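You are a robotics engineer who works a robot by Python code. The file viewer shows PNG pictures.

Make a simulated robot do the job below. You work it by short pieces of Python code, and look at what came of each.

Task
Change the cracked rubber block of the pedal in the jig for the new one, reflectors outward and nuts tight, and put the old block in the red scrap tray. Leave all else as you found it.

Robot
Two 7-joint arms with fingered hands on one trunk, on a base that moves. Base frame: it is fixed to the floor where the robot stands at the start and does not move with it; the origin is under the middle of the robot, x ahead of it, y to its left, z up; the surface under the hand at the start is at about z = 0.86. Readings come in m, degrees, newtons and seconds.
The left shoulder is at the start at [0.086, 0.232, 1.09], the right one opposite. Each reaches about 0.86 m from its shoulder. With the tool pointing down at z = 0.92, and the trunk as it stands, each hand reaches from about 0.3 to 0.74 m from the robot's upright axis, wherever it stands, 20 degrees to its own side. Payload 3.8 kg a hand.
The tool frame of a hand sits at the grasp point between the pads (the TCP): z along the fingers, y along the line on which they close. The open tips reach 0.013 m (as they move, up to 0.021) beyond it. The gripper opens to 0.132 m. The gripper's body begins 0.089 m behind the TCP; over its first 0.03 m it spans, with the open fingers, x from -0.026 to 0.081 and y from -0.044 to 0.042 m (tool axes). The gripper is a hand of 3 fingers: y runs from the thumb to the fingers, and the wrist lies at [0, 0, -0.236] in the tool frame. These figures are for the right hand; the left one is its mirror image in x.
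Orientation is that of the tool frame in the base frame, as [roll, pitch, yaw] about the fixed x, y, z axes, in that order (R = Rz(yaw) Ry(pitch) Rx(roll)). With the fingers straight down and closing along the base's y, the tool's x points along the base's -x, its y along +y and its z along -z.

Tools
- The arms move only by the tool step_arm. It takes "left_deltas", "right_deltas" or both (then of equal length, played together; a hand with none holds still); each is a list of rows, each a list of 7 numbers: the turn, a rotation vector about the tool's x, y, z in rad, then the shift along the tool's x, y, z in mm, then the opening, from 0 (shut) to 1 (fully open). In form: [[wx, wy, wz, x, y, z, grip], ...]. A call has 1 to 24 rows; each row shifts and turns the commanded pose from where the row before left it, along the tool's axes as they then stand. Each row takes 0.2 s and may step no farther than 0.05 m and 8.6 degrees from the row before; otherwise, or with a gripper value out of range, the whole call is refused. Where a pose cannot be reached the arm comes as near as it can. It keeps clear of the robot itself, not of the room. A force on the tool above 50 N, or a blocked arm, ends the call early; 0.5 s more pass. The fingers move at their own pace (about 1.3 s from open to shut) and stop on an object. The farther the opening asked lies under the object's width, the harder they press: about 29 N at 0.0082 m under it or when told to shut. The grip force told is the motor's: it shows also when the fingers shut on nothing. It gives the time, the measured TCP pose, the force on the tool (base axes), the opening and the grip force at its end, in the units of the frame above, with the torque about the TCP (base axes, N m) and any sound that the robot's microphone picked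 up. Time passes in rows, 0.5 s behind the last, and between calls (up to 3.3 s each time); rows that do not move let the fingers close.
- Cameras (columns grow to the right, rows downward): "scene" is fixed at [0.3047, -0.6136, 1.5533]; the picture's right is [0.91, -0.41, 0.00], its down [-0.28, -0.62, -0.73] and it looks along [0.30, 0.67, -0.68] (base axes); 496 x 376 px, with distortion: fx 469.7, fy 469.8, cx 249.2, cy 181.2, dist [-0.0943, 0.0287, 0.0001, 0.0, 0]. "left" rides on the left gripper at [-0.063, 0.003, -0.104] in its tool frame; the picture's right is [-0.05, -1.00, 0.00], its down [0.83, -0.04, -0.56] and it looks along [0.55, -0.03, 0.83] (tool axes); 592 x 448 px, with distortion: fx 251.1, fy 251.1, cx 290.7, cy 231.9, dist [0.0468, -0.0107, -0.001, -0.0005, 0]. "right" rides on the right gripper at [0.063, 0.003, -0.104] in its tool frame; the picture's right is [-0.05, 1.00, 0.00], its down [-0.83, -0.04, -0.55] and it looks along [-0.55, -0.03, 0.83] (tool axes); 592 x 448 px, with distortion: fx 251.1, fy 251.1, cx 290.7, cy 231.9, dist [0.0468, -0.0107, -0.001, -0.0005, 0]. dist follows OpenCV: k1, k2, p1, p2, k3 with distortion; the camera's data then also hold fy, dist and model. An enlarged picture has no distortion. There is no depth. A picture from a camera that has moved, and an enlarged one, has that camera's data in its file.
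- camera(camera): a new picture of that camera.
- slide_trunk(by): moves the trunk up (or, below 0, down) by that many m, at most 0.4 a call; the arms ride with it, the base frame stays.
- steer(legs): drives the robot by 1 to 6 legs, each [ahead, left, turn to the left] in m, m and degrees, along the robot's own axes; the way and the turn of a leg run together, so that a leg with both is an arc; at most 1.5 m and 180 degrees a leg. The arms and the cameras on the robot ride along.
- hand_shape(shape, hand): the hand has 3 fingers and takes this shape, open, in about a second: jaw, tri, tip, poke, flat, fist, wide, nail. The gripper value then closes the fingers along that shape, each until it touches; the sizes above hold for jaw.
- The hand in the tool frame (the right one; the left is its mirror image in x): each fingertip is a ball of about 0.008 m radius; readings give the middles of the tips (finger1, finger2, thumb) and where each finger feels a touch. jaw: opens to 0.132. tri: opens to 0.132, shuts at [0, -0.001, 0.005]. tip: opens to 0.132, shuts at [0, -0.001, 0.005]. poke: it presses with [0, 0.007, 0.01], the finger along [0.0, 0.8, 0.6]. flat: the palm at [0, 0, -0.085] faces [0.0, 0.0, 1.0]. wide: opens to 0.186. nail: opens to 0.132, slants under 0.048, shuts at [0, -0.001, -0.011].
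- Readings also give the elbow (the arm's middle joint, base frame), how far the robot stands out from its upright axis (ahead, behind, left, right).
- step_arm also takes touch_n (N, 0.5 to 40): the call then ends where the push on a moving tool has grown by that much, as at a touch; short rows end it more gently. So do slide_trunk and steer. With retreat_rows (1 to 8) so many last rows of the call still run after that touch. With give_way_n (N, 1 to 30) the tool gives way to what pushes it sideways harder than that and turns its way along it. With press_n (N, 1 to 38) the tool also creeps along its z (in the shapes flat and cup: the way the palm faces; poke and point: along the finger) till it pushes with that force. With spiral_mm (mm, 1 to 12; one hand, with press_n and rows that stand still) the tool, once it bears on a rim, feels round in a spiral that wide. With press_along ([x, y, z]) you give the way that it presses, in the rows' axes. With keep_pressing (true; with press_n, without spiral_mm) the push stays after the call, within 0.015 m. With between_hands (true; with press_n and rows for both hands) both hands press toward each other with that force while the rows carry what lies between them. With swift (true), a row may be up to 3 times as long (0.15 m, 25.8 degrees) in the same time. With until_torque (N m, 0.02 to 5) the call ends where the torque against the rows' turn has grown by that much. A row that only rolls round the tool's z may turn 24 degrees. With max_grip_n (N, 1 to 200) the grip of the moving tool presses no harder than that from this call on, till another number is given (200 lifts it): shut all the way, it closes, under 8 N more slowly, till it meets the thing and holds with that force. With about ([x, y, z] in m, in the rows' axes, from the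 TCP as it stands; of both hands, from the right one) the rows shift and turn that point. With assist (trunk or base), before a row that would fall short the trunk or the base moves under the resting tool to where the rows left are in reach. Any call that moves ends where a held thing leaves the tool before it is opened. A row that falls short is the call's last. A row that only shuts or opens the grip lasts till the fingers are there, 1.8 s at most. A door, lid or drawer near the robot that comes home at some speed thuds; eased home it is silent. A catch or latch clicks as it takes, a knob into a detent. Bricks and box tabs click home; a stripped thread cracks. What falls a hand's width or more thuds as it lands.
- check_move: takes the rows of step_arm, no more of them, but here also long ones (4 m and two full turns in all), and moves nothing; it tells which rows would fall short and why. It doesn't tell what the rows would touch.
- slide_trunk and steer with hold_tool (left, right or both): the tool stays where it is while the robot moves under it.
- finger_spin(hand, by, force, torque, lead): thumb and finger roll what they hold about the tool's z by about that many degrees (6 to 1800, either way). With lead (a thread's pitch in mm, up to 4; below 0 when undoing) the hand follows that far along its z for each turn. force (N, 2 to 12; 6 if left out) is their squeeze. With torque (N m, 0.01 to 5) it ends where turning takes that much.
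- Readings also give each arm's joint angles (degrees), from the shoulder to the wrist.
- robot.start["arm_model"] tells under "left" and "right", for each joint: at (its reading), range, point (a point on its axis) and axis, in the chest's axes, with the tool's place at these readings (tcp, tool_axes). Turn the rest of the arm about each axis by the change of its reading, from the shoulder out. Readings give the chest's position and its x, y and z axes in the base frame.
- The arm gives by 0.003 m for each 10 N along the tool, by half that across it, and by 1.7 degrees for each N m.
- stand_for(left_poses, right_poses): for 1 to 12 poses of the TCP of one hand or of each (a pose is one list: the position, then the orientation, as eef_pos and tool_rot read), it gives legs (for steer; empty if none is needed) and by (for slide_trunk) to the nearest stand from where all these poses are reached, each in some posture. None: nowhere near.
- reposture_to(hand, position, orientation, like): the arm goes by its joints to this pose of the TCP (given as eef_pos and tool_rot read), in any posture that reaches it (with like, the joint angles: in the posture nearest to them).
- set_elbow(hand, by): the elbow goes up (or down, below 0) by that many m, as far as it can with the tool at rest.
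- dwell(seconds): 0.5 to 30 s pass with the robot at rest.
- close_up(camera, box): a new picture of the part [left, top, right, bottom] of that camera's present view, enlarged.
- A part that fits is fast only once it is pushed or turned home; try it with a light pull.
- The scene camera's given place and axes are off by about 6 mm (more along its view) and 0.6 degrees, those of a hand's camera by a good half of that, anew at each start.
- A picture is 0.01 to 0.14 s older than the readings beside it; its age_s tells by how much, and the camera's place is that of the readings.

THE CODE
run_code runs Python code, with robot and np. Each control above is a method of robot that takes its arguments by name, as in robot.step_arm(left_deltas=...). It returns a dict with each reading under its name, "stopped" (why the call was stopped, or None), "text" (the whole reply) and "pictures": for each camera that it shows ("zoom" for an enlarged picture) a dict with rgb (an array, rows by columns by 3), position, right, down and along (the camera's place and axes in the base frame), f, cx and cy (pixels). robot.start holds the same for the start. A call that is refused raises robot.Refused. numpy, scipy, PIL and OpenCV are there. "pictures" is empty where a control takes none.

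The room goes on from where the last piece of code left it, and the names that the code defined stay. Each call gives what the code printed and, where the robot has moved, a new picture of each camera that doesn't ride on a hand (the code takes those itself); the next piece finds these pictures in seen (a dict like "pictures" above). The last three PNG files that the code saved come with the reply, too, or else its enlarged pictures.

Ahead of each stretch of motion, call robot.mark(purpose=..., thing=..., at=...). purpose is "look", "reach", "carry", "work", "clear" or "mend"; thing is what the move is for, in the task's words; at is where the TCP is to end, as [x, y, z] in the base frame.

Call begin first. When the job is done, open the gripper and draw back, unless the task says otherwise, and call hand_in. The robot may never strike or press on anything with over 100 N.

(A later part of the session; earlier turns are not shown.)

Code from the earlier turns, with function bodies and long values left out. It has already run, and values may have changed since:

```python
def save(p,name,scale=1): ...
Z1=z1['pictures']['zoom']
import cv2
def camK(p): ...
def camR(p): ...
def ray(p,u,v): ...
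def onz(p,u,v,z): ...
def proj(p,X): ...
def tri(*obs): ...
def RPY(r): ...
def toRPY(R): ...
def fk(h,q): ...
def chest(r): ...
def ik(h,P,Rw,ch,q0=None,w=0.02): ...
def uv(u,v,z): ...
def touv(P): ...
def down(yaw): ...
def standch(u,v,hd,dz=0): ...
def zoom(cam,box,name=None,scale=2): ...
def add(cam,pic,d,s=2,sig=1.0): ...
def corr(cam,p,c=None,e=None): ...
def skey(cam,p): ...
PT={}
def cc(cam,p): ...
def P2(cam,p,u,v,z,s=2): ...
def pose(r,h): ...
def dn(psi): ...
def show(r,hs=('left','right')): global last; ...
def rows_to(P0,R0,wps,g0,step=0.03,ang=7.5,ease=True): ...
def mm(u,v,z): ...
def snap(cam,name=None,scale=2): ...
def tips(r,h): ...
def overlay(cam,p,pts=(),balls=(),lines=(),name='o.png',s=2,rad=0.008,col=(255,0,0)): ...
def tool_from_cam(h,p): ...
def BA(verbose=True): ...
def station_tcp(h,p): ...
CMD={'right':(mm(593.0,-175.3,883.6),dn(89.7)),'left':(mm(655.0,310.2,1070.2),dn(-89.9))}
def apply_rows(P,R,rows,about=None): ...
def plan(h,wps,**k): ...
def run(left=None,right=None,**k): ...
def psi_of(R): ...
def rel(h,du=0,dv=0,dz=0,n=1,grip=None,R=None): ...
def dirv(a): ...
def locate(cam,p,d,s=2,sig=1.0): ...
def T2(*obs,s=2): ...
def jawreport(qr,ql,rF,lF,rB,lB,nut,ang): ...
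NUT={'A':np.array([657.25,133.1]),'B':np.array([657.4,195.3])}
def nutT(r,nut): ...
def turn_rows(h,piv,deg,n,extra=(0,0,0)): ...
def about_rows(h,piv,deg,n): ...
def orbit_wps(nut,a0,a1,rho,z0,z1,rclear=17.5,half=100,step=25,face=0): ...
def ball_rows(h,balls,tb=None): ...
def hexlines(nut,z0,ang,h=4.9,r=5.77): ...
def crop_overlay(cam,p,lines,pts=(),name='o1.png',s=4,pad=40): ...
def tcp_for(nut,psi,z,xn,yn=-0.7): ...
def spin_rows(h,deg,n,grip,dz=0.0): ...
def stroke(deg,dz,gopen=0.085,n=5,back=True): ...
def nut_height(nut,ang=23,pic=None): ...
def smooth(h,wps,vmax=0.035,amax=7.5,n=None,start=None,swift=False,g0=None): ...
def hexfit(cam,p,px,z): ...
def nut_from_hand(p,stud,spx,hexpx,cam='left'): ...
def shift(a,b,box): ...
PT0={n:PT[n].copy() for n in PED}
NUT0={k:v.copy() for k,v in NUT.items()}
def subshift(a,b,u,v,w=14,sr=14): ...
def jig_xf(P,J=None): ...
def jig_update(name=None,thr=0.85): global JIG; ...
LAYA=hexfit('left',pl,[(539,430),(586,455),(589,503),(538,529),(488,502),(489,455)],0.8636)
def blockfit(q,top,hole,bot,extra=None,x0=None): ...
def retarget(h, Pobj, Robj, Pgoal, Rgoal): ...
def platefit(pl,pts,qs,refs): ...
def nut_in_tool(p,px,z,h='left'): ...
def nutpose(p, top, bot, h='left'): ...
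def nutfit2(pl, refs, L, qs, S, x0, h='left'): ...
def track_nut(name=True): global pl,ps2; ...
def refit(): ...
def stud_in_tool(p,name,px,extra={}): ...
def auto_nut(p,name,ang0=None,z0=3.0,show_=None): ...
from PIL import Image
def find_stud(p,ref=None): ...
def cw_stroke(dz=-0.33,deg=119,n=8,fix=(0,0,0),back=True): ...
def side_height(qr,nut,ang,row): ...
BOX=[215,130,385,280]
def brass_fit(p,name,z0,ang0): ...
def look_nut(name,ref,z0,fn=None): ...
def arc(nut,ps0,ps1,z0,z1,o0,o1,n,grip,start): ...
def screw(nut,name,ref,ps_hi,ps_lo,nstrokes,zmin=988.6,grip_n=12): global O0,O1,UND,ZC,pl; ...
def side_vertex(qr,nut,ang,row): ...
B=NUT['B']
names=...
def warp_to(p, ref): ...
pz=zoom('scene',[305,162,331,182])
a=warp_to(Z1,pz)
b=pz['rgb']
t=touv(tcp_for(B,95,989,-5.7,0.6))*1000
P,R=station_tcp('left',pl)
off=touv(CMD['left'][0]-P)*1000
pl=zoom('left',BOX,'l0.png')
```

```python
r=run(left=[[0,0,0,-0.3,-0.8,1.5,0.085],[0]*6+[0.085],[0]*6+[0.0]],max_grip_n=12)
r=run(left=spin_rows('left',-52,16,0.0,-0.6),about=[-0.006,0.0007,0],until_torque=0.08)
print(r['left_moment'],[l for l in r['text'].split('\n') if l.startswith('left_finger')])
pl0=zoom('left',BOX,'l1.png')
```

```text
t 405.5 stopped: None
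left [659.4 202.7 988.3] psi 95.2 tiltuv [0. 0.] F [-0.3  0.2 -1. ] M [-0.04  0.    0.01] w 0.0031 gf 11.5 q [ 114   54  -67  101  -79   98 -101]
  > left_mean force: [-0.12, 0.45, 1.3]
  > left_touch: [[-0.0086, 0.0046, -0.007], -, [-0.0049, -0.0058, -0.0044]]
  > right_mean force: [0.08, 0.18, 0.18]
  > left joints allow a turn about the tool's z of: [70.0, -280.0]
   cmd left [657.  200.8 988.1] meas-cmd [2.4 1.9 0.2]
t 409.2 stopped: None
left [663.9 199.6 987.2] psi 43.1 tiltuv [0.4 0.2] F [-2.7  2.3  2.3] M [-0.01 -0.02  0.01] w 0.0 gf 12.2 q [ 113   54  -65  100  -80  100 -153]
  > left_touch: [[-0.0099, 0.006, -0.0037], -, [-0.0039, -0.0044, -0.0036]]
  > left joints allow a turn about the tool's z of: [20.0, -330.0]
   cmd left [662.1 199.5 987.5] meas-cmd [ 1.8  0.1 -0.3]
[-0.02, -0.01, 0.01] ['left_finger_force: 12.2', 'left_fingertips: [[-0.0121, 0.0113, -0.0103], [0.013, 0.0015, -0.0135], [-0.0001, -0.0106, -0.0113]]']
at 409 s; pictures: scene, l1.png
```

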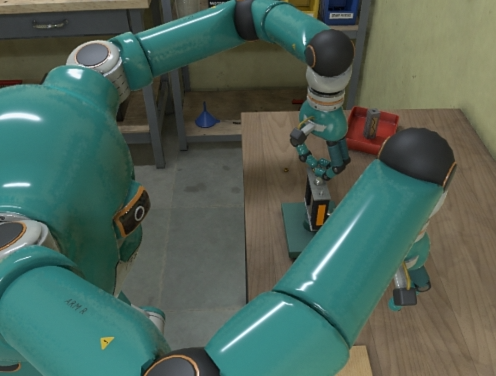

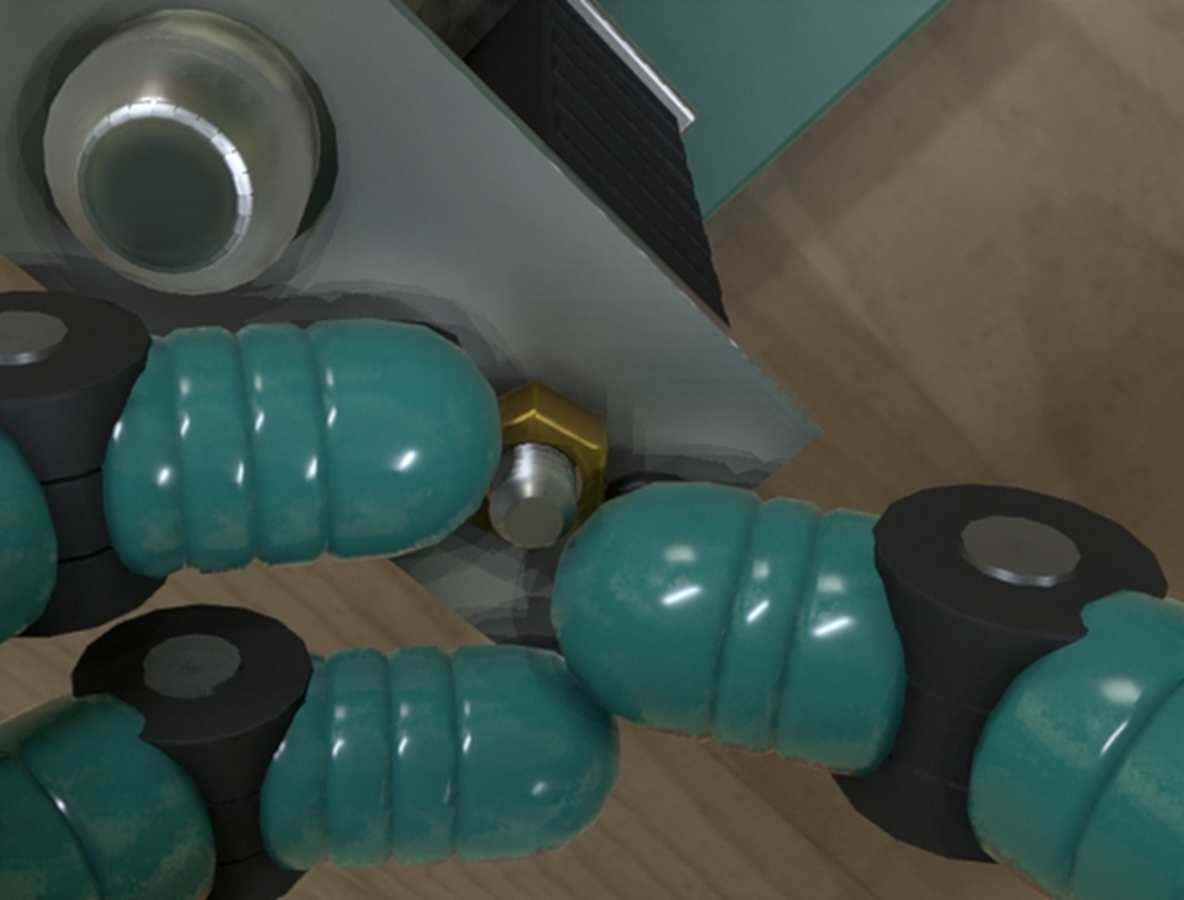

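```python
def mean_T(h,nut,n=6):
    Ts=[];Fs=[]
    for i in range(n):
        r=robot.dwell(seconds=0.5);P,R=pose(r,h);F=np.array(r[h+'_ft_force']);M=np.array(r[h+'_moment'])
        Ts.append(M[2]+np.cross(P-mm(*nut,touv(P)[2]*1000),F)[2]);Fs.append(touv(F))
    print('T about nut',np.round(Ts,3),'mean',np.mean(Ts).round(3),'F',np.mean(Fs,0).round(1));return r
r=mean_T('left',B,4);print(r['text'])
```

```text
T about nut [0.049 0.11  0.115 0.052] mean 0.082 F [-2.   3.2  2.9]
t: 411.2
left_eef_pos: [0.6895, -0.0721, 0.9872]
left_tool_rot: [179.9, -0.4, 20.3]
left_ft_force: [-0.7, 3.0, 2.7]
left_mean force: [-0.9, 2.96, 2.45]
left_moment: [-0.01, 0.01, 0.03]
left_gripper_width: 0.0
left_finger_force: 11.7
left_shape: nail
left_fingertips: [[-0.0121, 0.0113, -0.0103], [0.013, 0.0015, -0.0135], [-0.0001, -0.0106, -0.0113]]
left_touch: [[-0.009, 0.006, -0.0045], -, [-0.0037, -0.0052, -0.0046]]
left_joint angles: [113.2, 53.5, -65.3, 100.2, -79.8, 99.6, -153.1]
left_elbow: [0.6912, 0.2224, 1.1701]
right_eef_pos: [0.5889, -0.3711, 1.0279]
right_tool_rot: [179.5, -0.2, -112.9]
right_ft_force: [0.4, 0.3, -1.2]
right_mean force: [0.0, 0.33, 0.19]
right_moment: [0.0, 0.0, 0.0]
right_gripper_width: 0.0436
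right_finger_force: 0.0
right_shape: tri
right_fingertips: [[0.012, 0.0295, 0.0071], [-0.0121, 0.0295, 0.0055], [0.0001, -0.0311, 0.0039]]
right_joint angles: [123.0, 73.1, -79.6, 96.7, -70.9, 96.5, 51.2]
right_elbow: [0.3178, -0.4862, 1.2192]
trunk travel left (down, up): [-0.408, 0.073]
robot x, y, heading: [0.211, 0.0377, -23.2]
stands out: [0.578, 0.28, 0.425, 0.51]
chest position: [0.2392, 0.0238, 1.1058]
chest axes: [[0.8454, -0.3624, -0.3924], [0.3939, 0.9192, -0.0003], [0.3608, -0.1543, 0.9198]]
at 411 s; pictures: scene
```

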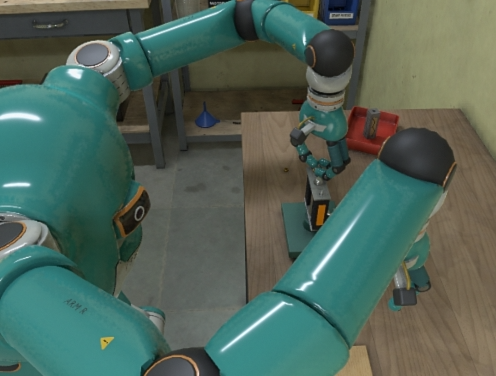

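```python
robot.mark(purpose='clear',thing='nut of the sound block',at=[float(x) for x in mm(663,201,1010)])
r=run(left=rel('left',dz=0.7,n=1,grip=0.1)+rel('left',dz=0.8,n=1,grip=0.1)+rel('left',dz=20,n=2,grip=0.1))
plB=zoom('left',BOX,'l0.png')
t=touv(tcp_for(LAYA[0],-27.5,866,-5.9,0.3))*1000
robot.mark(purpose='reach',thing='nut of the new block',at=[float(x) for x in mm(t[0],t[1],857)])
rows=smooth('left',[(655,235,1015,85,0.1),(635,320,1000,190,0.1),(t[0],t[1],935,310,0.1),(t[0],t[1],890,332.5,0.1),(t[0],t[1],866,332.5,0.1)],vmax=0.03,amax=21,swift=True)
print(len(rows),t,np.degrees(np.abs(np.array(rows)[:,2])).max())
r=run(left=rows,swift=True)
pl=zoom('left',[230,150,360,280],'l1.png')
ps2=zoom('scene',[300,152,336,184],'s2.png')
```

```text
t 413.6 stopped: None
left [ 662.9  198.7 1009.8] psi 43.1 tiltuv [0.4 0.2] F [-0.   0.5  0.1] M [-0.04  0.02  0.03] w 0.0131 gf 0.1 q [ 115   53  -64   99  -78  102 -153]
  > left joints allow a turn about the tool's z of: [20.0, -330.0]
   cmd left [ 662.1  199.5 1009. ] meas-cmd [ 0.7 -0.8  0.8]
20 [630.9497 350.4111 866.    ] 20.947447419796045
t 417.9 stopped: None
left [632.6 350.9 865.3] psi -27.4 tiltuv [ 0.2 -0.1] F [-0.3  0.3 -1.4] M [-0.02 -0.01 -0.02] w 0.0131 gf 0.1 q [100  79 -77 117 -87  80 124]
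  > left joints allow a turn about the tool's z of: [290.0, -40.0]
   cmd left [630.9 350.4 866. ] meas-cmd [ 1.6  0.5 -0.7]
at 418 s; pictures: scene, l0.png, l1.png, s2.png
```

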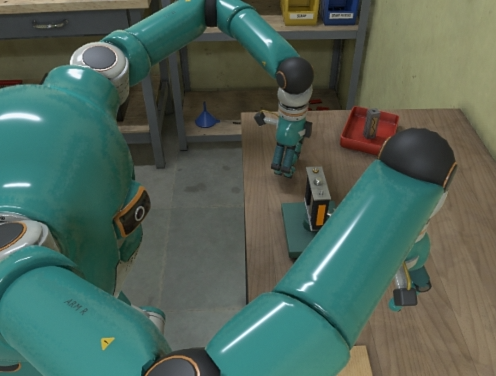

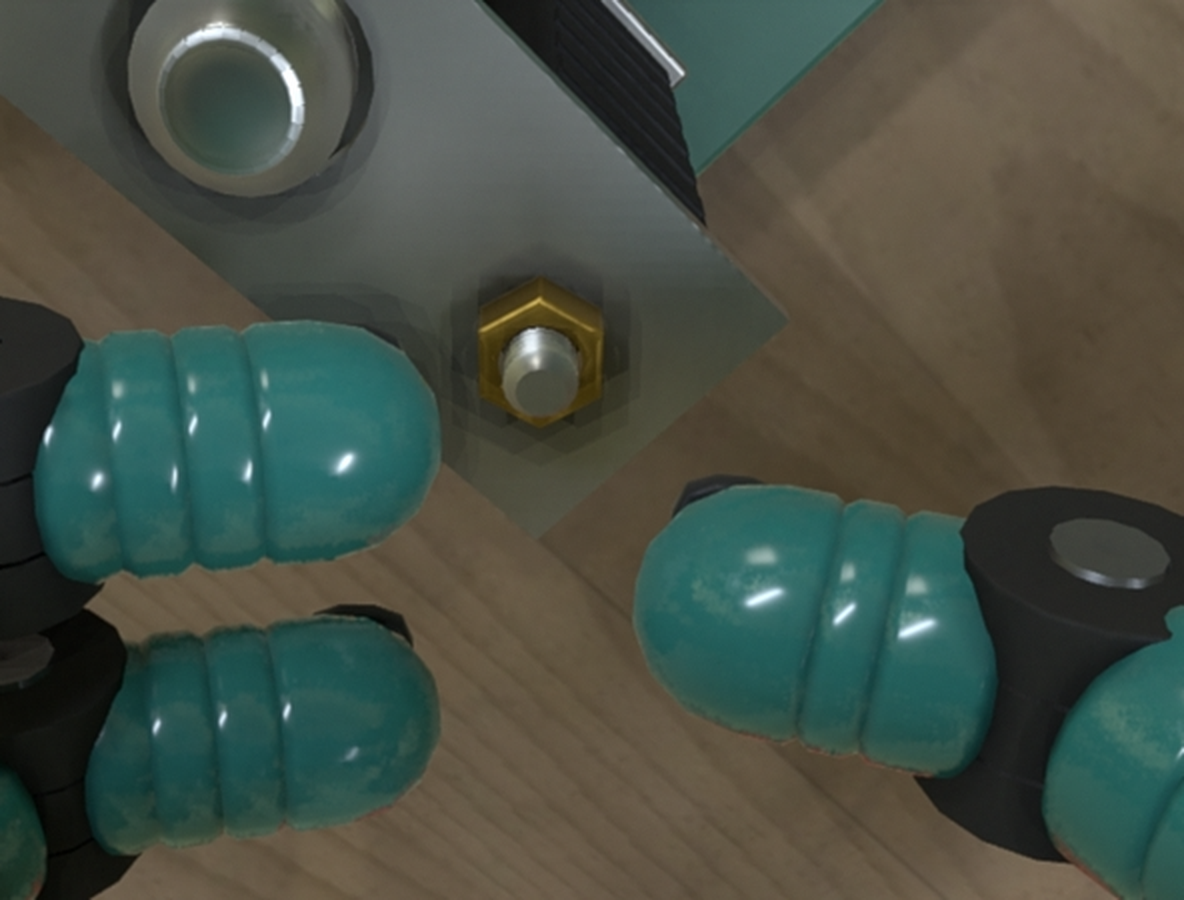

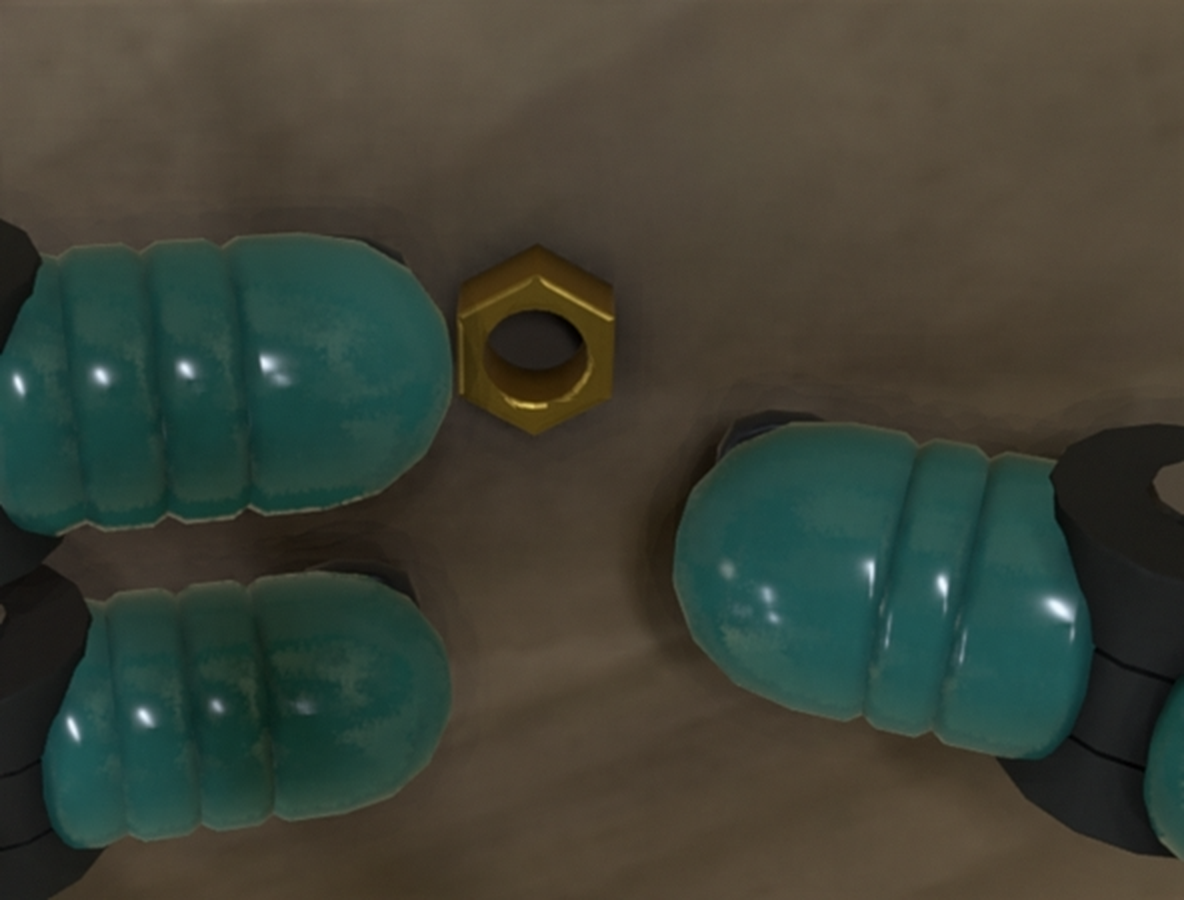

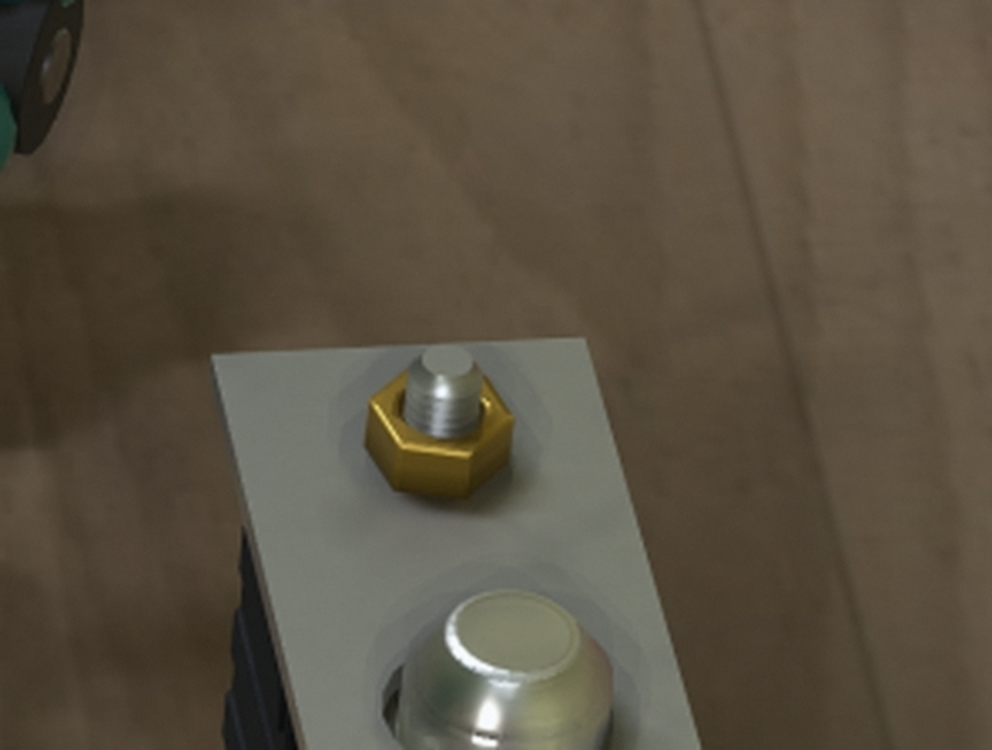

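```python
hz,ANGB=nut_from_hand(plB,'sB',(540,393),[(541,299),(604,332),(602,397),(541,429),(479,395),(479,331)])
t,a=nut_in_tool(pl,[(538,277),(615,320),(610,399),(535,436),(460,395),(459,317)],863.6)
dx,dy=t[0]+5.9,t[1]-0.3;print(dx,dy)
r=run(left=[[0,0,0,dx,dy,4.0,0.09],[0,0,0,0,0,1.5,0.085]]+[[0]*6+[0.085]]*3+[[0]*6+[0.0]],press_n=2.5,max_grip_n=6)
print([l for l in r['text'].split('\n') if l.startswith('left_finger')])
pl=zoom('left',[230,150,360,280],'l1.png')
```

```text
locate left 0.32 [-1.02  0.11 -0.44]
nut underside above plate -0.45 angle 45.5 res 1.4
hex centre [627.51 350.12] angle 34.1 r [5.78 5.79 5.72 5.82 5.73 5.77]
tcp [633.44 349.7  865.55] psi -27.18 nut in tool [-5.46  2.35  1.94]
0.4363431999007652 2.045530415135975
t 419.8 stopped: None
left [632.1 347.7 856.5] psi -27.4 tiltuv [ 0.2 -0. ] F [-0.1 -0.5  2.4] M [ 0.01  0.02 -0.02] w 0.0043 gf 6.0 q [ 99  78 -78 117 -88  80 125]
  > left_mean force: [-0.2, 0.07, 2.23]
  > left_touch: [[-0.0113, 0.0085, -0.004], -, [-0.0016, -0.0109, -0.0041]]
  > right_mean force: [-0.32, 0.12, 0.27]
  > left joints allow a turn about the tool's z of: [290.0, -40.0]
['left_finger_force: 6.0', 'left_fingertips: [[-0.0117, 0.01, -0.0112], [0.0124, 0.0059, -0.0115], [-0.0008, -0.0121, -0.0124]]']
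at 420 s; pictures: scene, l1.png
```

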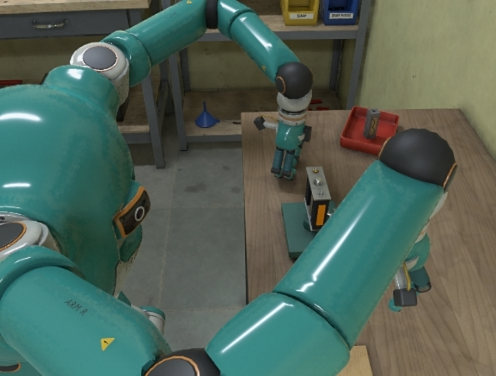

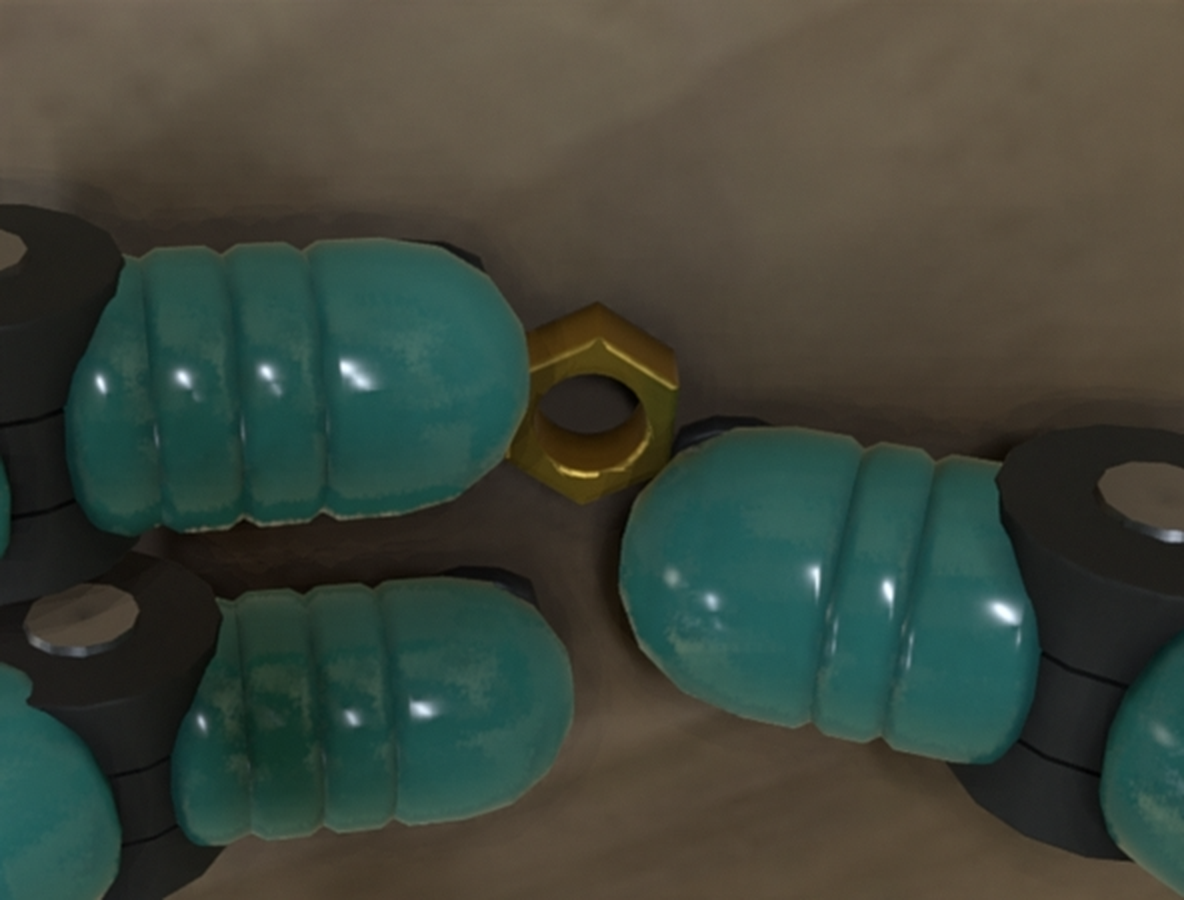

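```python
CMD['left']=(mm(632.0,347.9,856.6),dn(-27.5))
A=NUT['A']
t=touv(tcp_for(A,-18,1005,-6.0,0.0))*1000
robot.mark(purpose='carry',thing='nut of the new block',at=[float(x) for x in mm(t[0],t[1],993)])
r=run(left=rel('left',dz=16,n=3,grip=0.0),max_grip_n=7)
print([l for l in r['text'].split('\n') if l.startswith('left_finger')])
pl0=zoom('left',[230,150,360,280],'l0.png')
if '-, [' in [l for l in r['text'].split('\n') if l.startswith('left_touch')][0]:
    rows=smooth('left',[(634,342,940,-27,0.0),(645,285,1012,-24,0.0),(662,165,1020,-19,0.0),(t[0],t[1],1013,-18,0.0),(t[0],t[1],1004.5,-18,0.0)],vmax=0.032)
    print(len(rows),t)
    r=run(left=rows+[[0]*6+[0.0]])
    pl=zoom('left',BOX,'l1.png')
    pr=zoom('right',[305,383,350,423],'r1.png')
    ps2=zoom('scene',[303,172,339,204],'s2.png')
```

```text
t 420.8 stopped: None
left [632.  347.9 871.9] psi -27.4 tiltuv [ 0.2 -0. ] F [-0.6  0.1 -0.6] M [ 0.01 -0.01  0.03] w 0.0021 gf 6.9 q [100  79 -77 118 -86  81 125]
  > left_touch: [[-0.0073, 0.005, -0.0054], -, [-0.0051, -0.0051, -0.0044]]
  > left joints allow a turn about the tool's z of: [290.0, -40.0]
   cmd left [632.  347.9 872.6] meas-cmd [-0.   0.  -0.7]
['left_finger_force: 6.9', 'left_fingertips: [[-0.0117, 0.0103, -0.0103], [0.0113, 0.0056, -0.013], [0.0007, -0.0107, -0.012]]']
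14 [ 665.0562  131.3025 1005.    ]
t 424.3 stopped: None
left [ 664.7  131.9 1004.1] psi -17.9 tiltuv [0.1 0.2] F [-0.1  0.4  0.4] M [-0.03 -0.01  0.01] w 0.002 gf 7.1 q [124  44 -71  92 -76  98 149]
  > left_touch: [[-0.0078, 0.0053, -0.0049], -, [-0.0051, -0.0056, -0.0046]]
  > left joints allow a turn about the tool's z of: [320.0, -20.0]
   cmd left [ 665.1  131.3 1004.5] meas-cmd [-0.4  0.6 -0.4]
at 424 s; pictures: scene, l1.png, r1.png, s2.png
```

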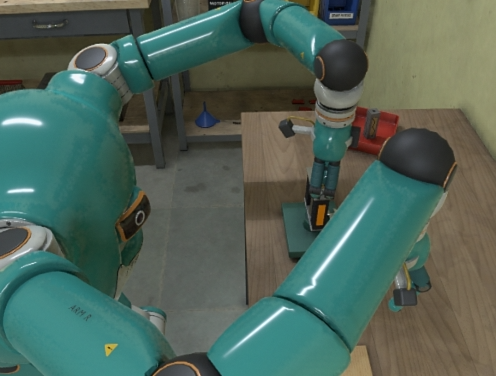

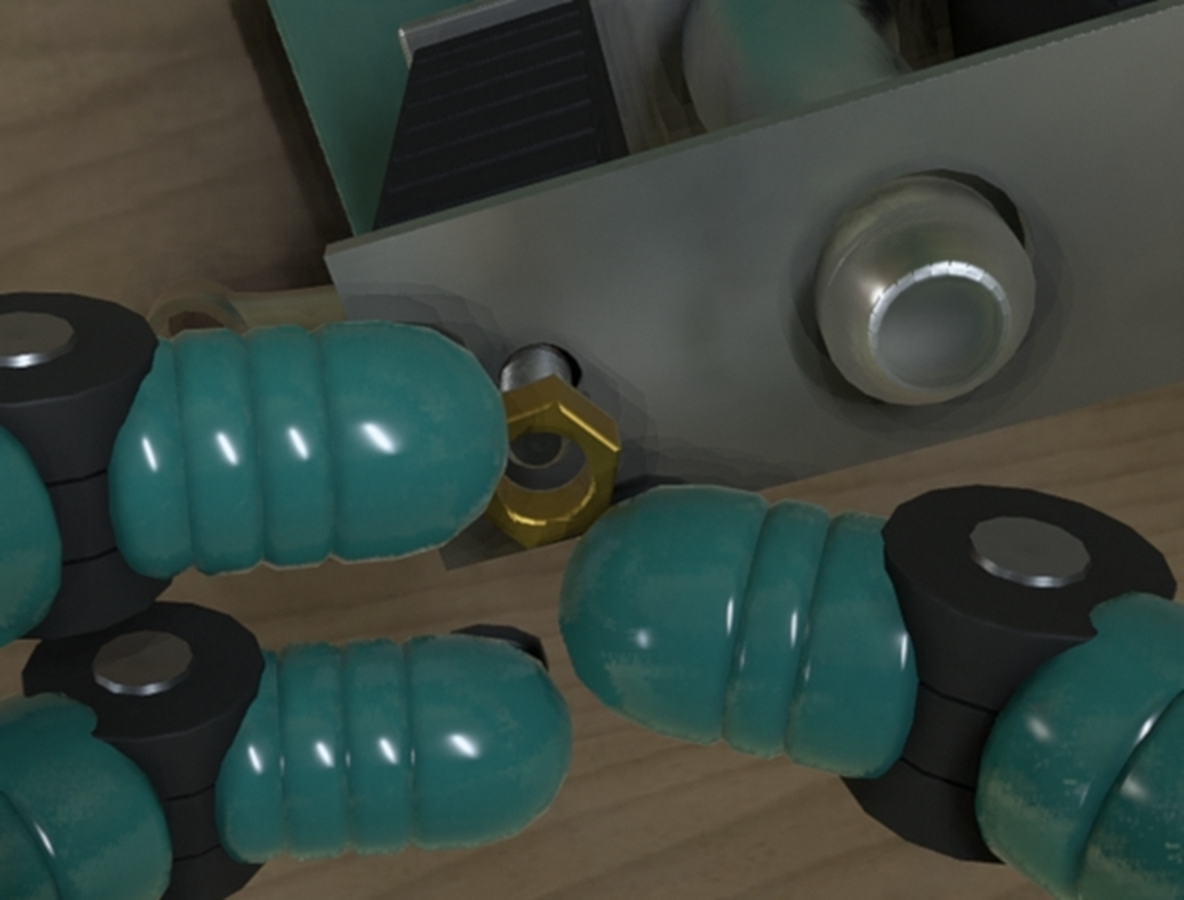

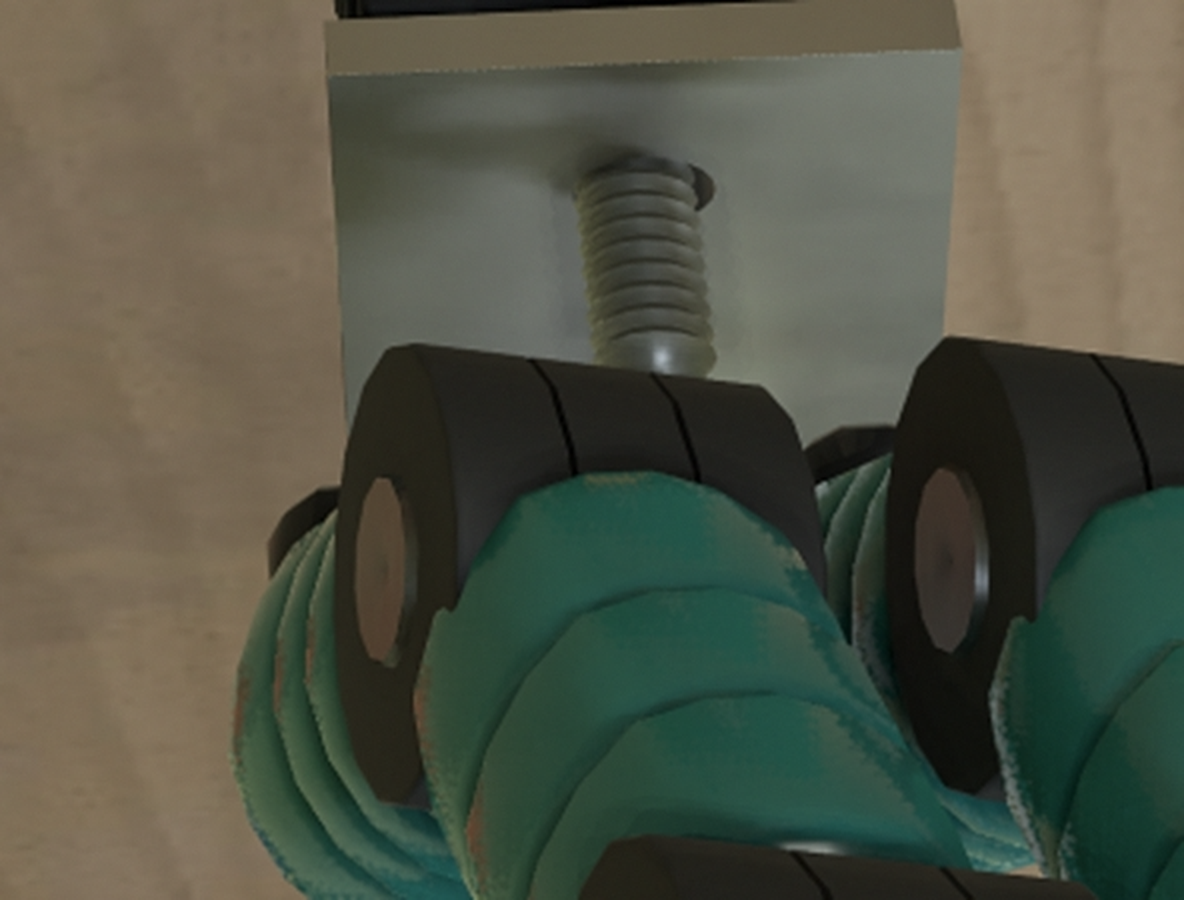

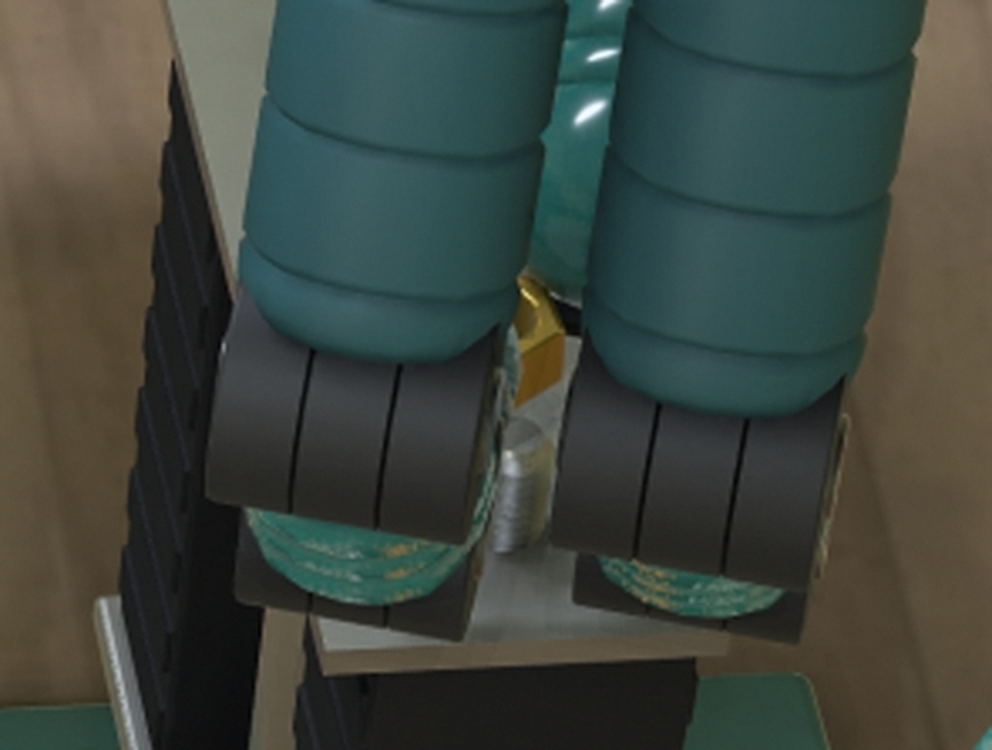

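```python
LA={('t',0):(557,402),('b',0):(555,375),('t',1):(621,449),('b',1):(617,422),('t',3):(529,549)}
SA={('t',3):(566,332),('b',3):(559,375),('t',4):(530,278)}
x,ub=nutfit2(pl,{'dome':(938,331),'sA':(536,442)},LA,cc('scene',ps2),SA,[659,133,1008,0,0,153])
print(NUT['A']-ub[:2])
x,ub=nutfit2(pl,{'dome':(938,331),'sA':(536,442)},LA,cc('scene',ps2),{k:v for k,v in SA.items() if k[1]==3},[659,133,1008,0,0,153])
print(NUT['A']-ub[:2], ((proj(cc('scene',ps2),[PT['sA']])+.5)*2-.5).round(0))
```

```text
nut centre [ 656.8   134.58 1011.13] rot about u,v [-24.3  15.4] ang 150.6 underside [ 656.16  133.58 1008.98] res 13.3 [-0.7  0.6 -0.1]
[ 3.1855 -0.4276]
nut centre [ 656.69  134.43 1009.08] rot about u,v [-1.  -1.9] ang 156.1 underside [ 656.77  134.38 1006.63] res 1.0 [-1.4  0.6 -0.5]
[ 2.575  -1.2265] [[511. 437.]]
at 424 s; pictures: none, as the robot has not moved
```

```python
r=run(left=rel('left',du=2.7,dv=-1.25,dz=-2.5,n=2,grip=0.0)+rel('left',dz=-2.5,n=2,grip=0.0)+rel('left',n=1,grip=0.0))
pl=zoom('left',BOX,'l1.png')
ps2=zoom('scene',[303,172,339,204],'s2.png')
```

```text
t 425.5 stopped: None
left [666.8 130.5 999.1] psi -17.9 tiltuv [0.1 0.2] F [-0.3  1.2 -0.7] M [-0.01 -0.    0.  ] w 0.0014 gf 6.8 q [123  44 -72  91 -76  97 148]
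  > left_touch: [[-0.0084, 0.0054, -0.0041], -, [-0.005, -0.005, -0.0037]]
  > left joints allow a turn about the tool's z of: [320.0, -20.0]
   cmd left [667.8 130.1 999.5] meas-cmd [-1.   0.5 -0.4]
at 425 s; pictures: scene, l1.png, s2.png
```

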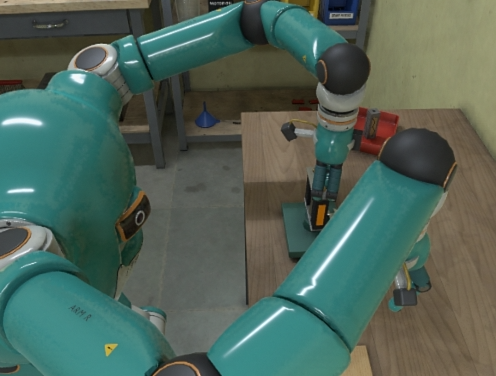

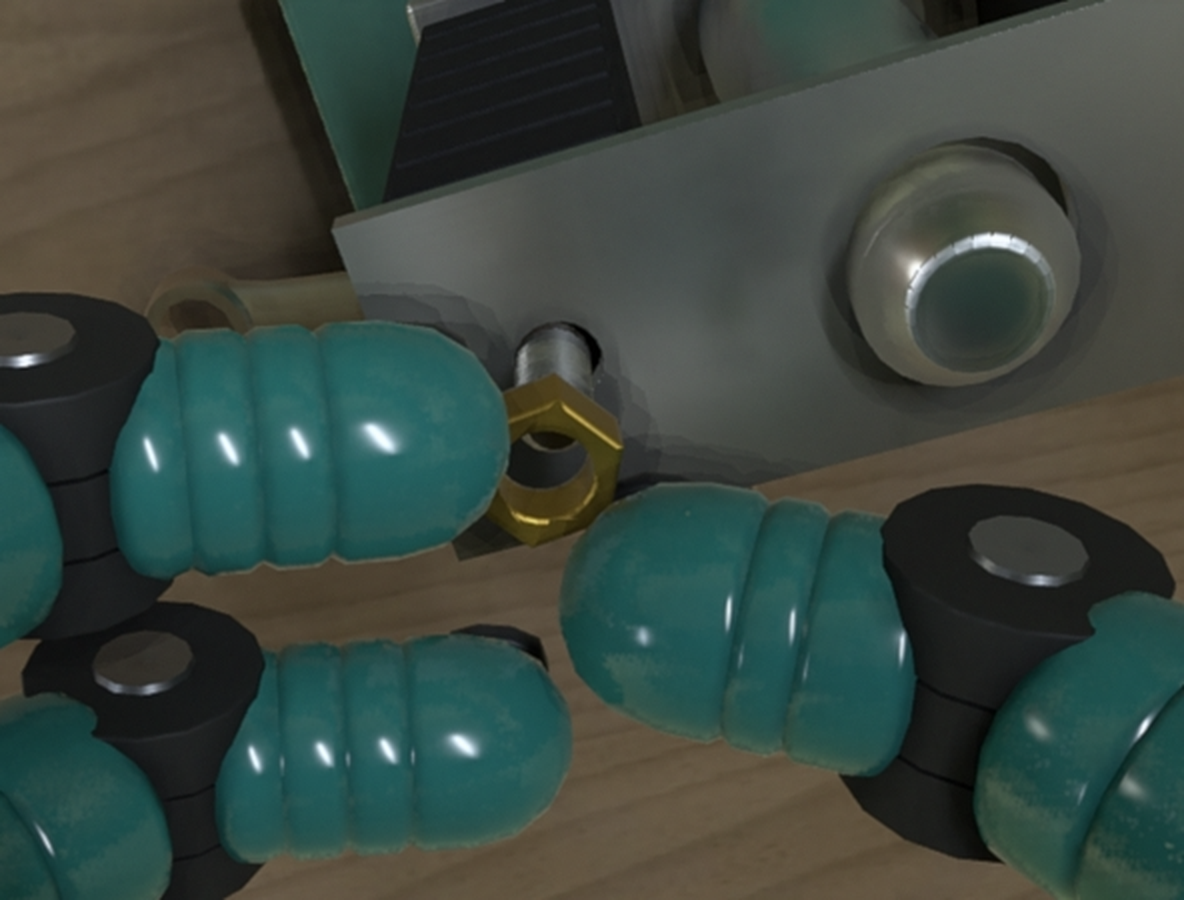

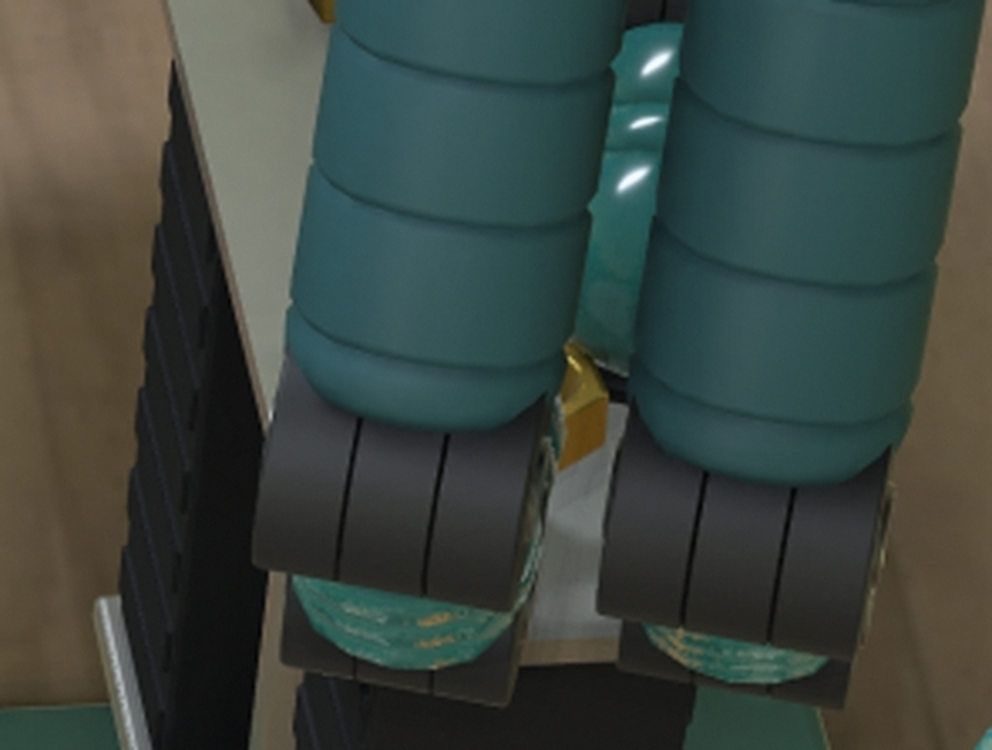

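```python
LA={('t',0):(559,401),('b',0):(557,373),('t',1):(623,448),('b',1):(619,420),('t',3):(531,547)}
SA={('t',3):(609,399),('b',3):(603,443)}
x,ub=nutfit2(pl,{'dome':(981,303),'sA':(550,425)},LA,cc('scene',ps2),SA,[659,133,1004,0,0,153])
print(NUT['A']-ub[:2])
```

```text
nut centre [ 660.11  132.32 1004.26] rot about u,v [-0.9 -1. ] ang 155.9 underside [ 660.15  132.29 1001.81] res 1.2 [-0.8  0.4 -1. ]
[-0.804   0.8709]
at 425 s; pictures: none, as the robot has not moved
```

```python
r=run(left=rel('left',du=-0.7,dv=0.7,dz=-0.9,n=1,grip=0.0)+rel('left',dz=-1.3,n=2,grip=0.0)+rel('left',n=2,grip=0.0))
pl=zoom('left',BOX,'l1.png')
ps2=zoom('scene',[303,172,339,204],'s2.png')
```

```text
t 426.5 stopped: None
left [667.8 131.1 997.3] psi -17.9 tiltuv [0.1 0.2] F [0.2 0.6 0.5] M [-0.    0.03  0.05] w 0.0014 gf 6.9 q [123  44 -72  91 -76  97 148]
  > left_mean force: [-0.19, -0.14, -0.34]
  > left_touch: [[-0.0084, 0.0051, -0.0044], -, [-0.0051, -0.0046, -0.0032]]
  > right_mean force: [0.44, -0.33, -0.39]
  > left joints allow a turn about the tool's z of: [320.0, -20.0]
   cmd left [667.1 130.8 997.3] meas-cmd [0.8 0.3 0. ]
at 427 s; pictures: scene, l1.png, s2.png
```

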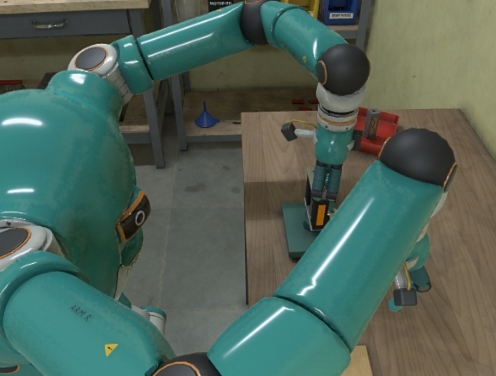

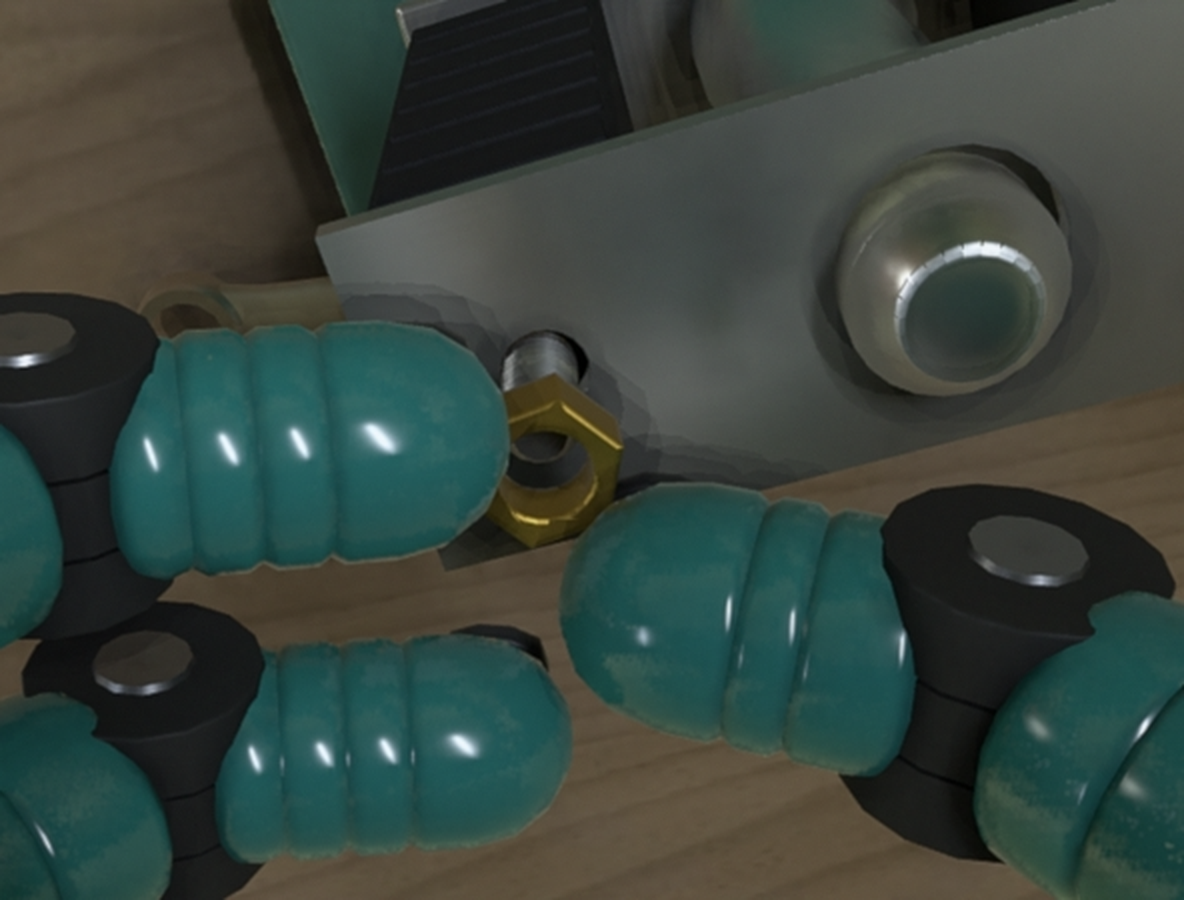

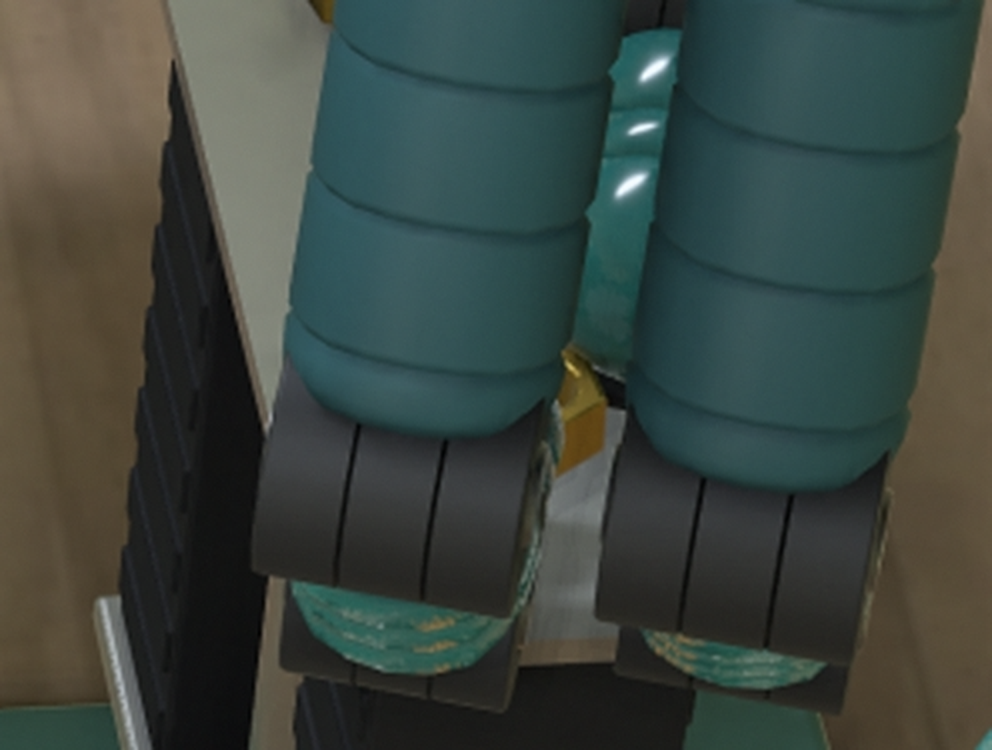

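```python
SA={('t',3):(606,405),('b',3):(600,449)}
x,ub=nutfit2(pl,{'dome':(971,312),'sA':(538,436)},LA,cc('scene',ps2),SA,[659,133,1004,0,0,153])
d=NUT['A']-ub[:2];print(d)
r=run(left=rel('left',du=d[0]*0.9,dv=d[1]*0.9,dz=-0.7,n=1,grip=0.0)+rel('left',dz=-1.5,n=2,grip=0.0)+rel('left',n=2,grip=0.0))
pl=zoom('left',BOX,'l1.png')
ps2=zoom('scene',[303,172,339,204],'s2.png')
```

```text
nut centre [ 660.23  133.32 1002.8 ] rot about u,v [-0.9 -0.6] ang 155.6 underside [ 660.26  133.28 1000.35] res 1.3 [-2.   0.6 -1.2]
[-0.9112 -0.1197]
t 427.6 stopped: None
left [667.4 130.  994.1] psi -18.0 tiltuv [0.1 0.2] F [ 0.1  0.8 -0.1] M [-0.01  0.01 -0.01] w 0.0013 gf 6.7 q [123  44 -72  91 -76  97 148]
  > left_mean force: [0.97, 1.51, 0.12]
  > left_touch: [[-0.0078, 0.0042, -0.0045], -, [-0.0048, -0.0051, -0.0039]]
  > right_mean force: [-0.15, 0.02, 0.04]
  > left joints allow a turn about the tool's z of: [320.0, -20.0]
   cmd left [666.2 130.6 995.1] meas-cmd [ 1.2 -0.6 -1. ]
at 428 s; pictures: scene, l1.png, s2.png
```

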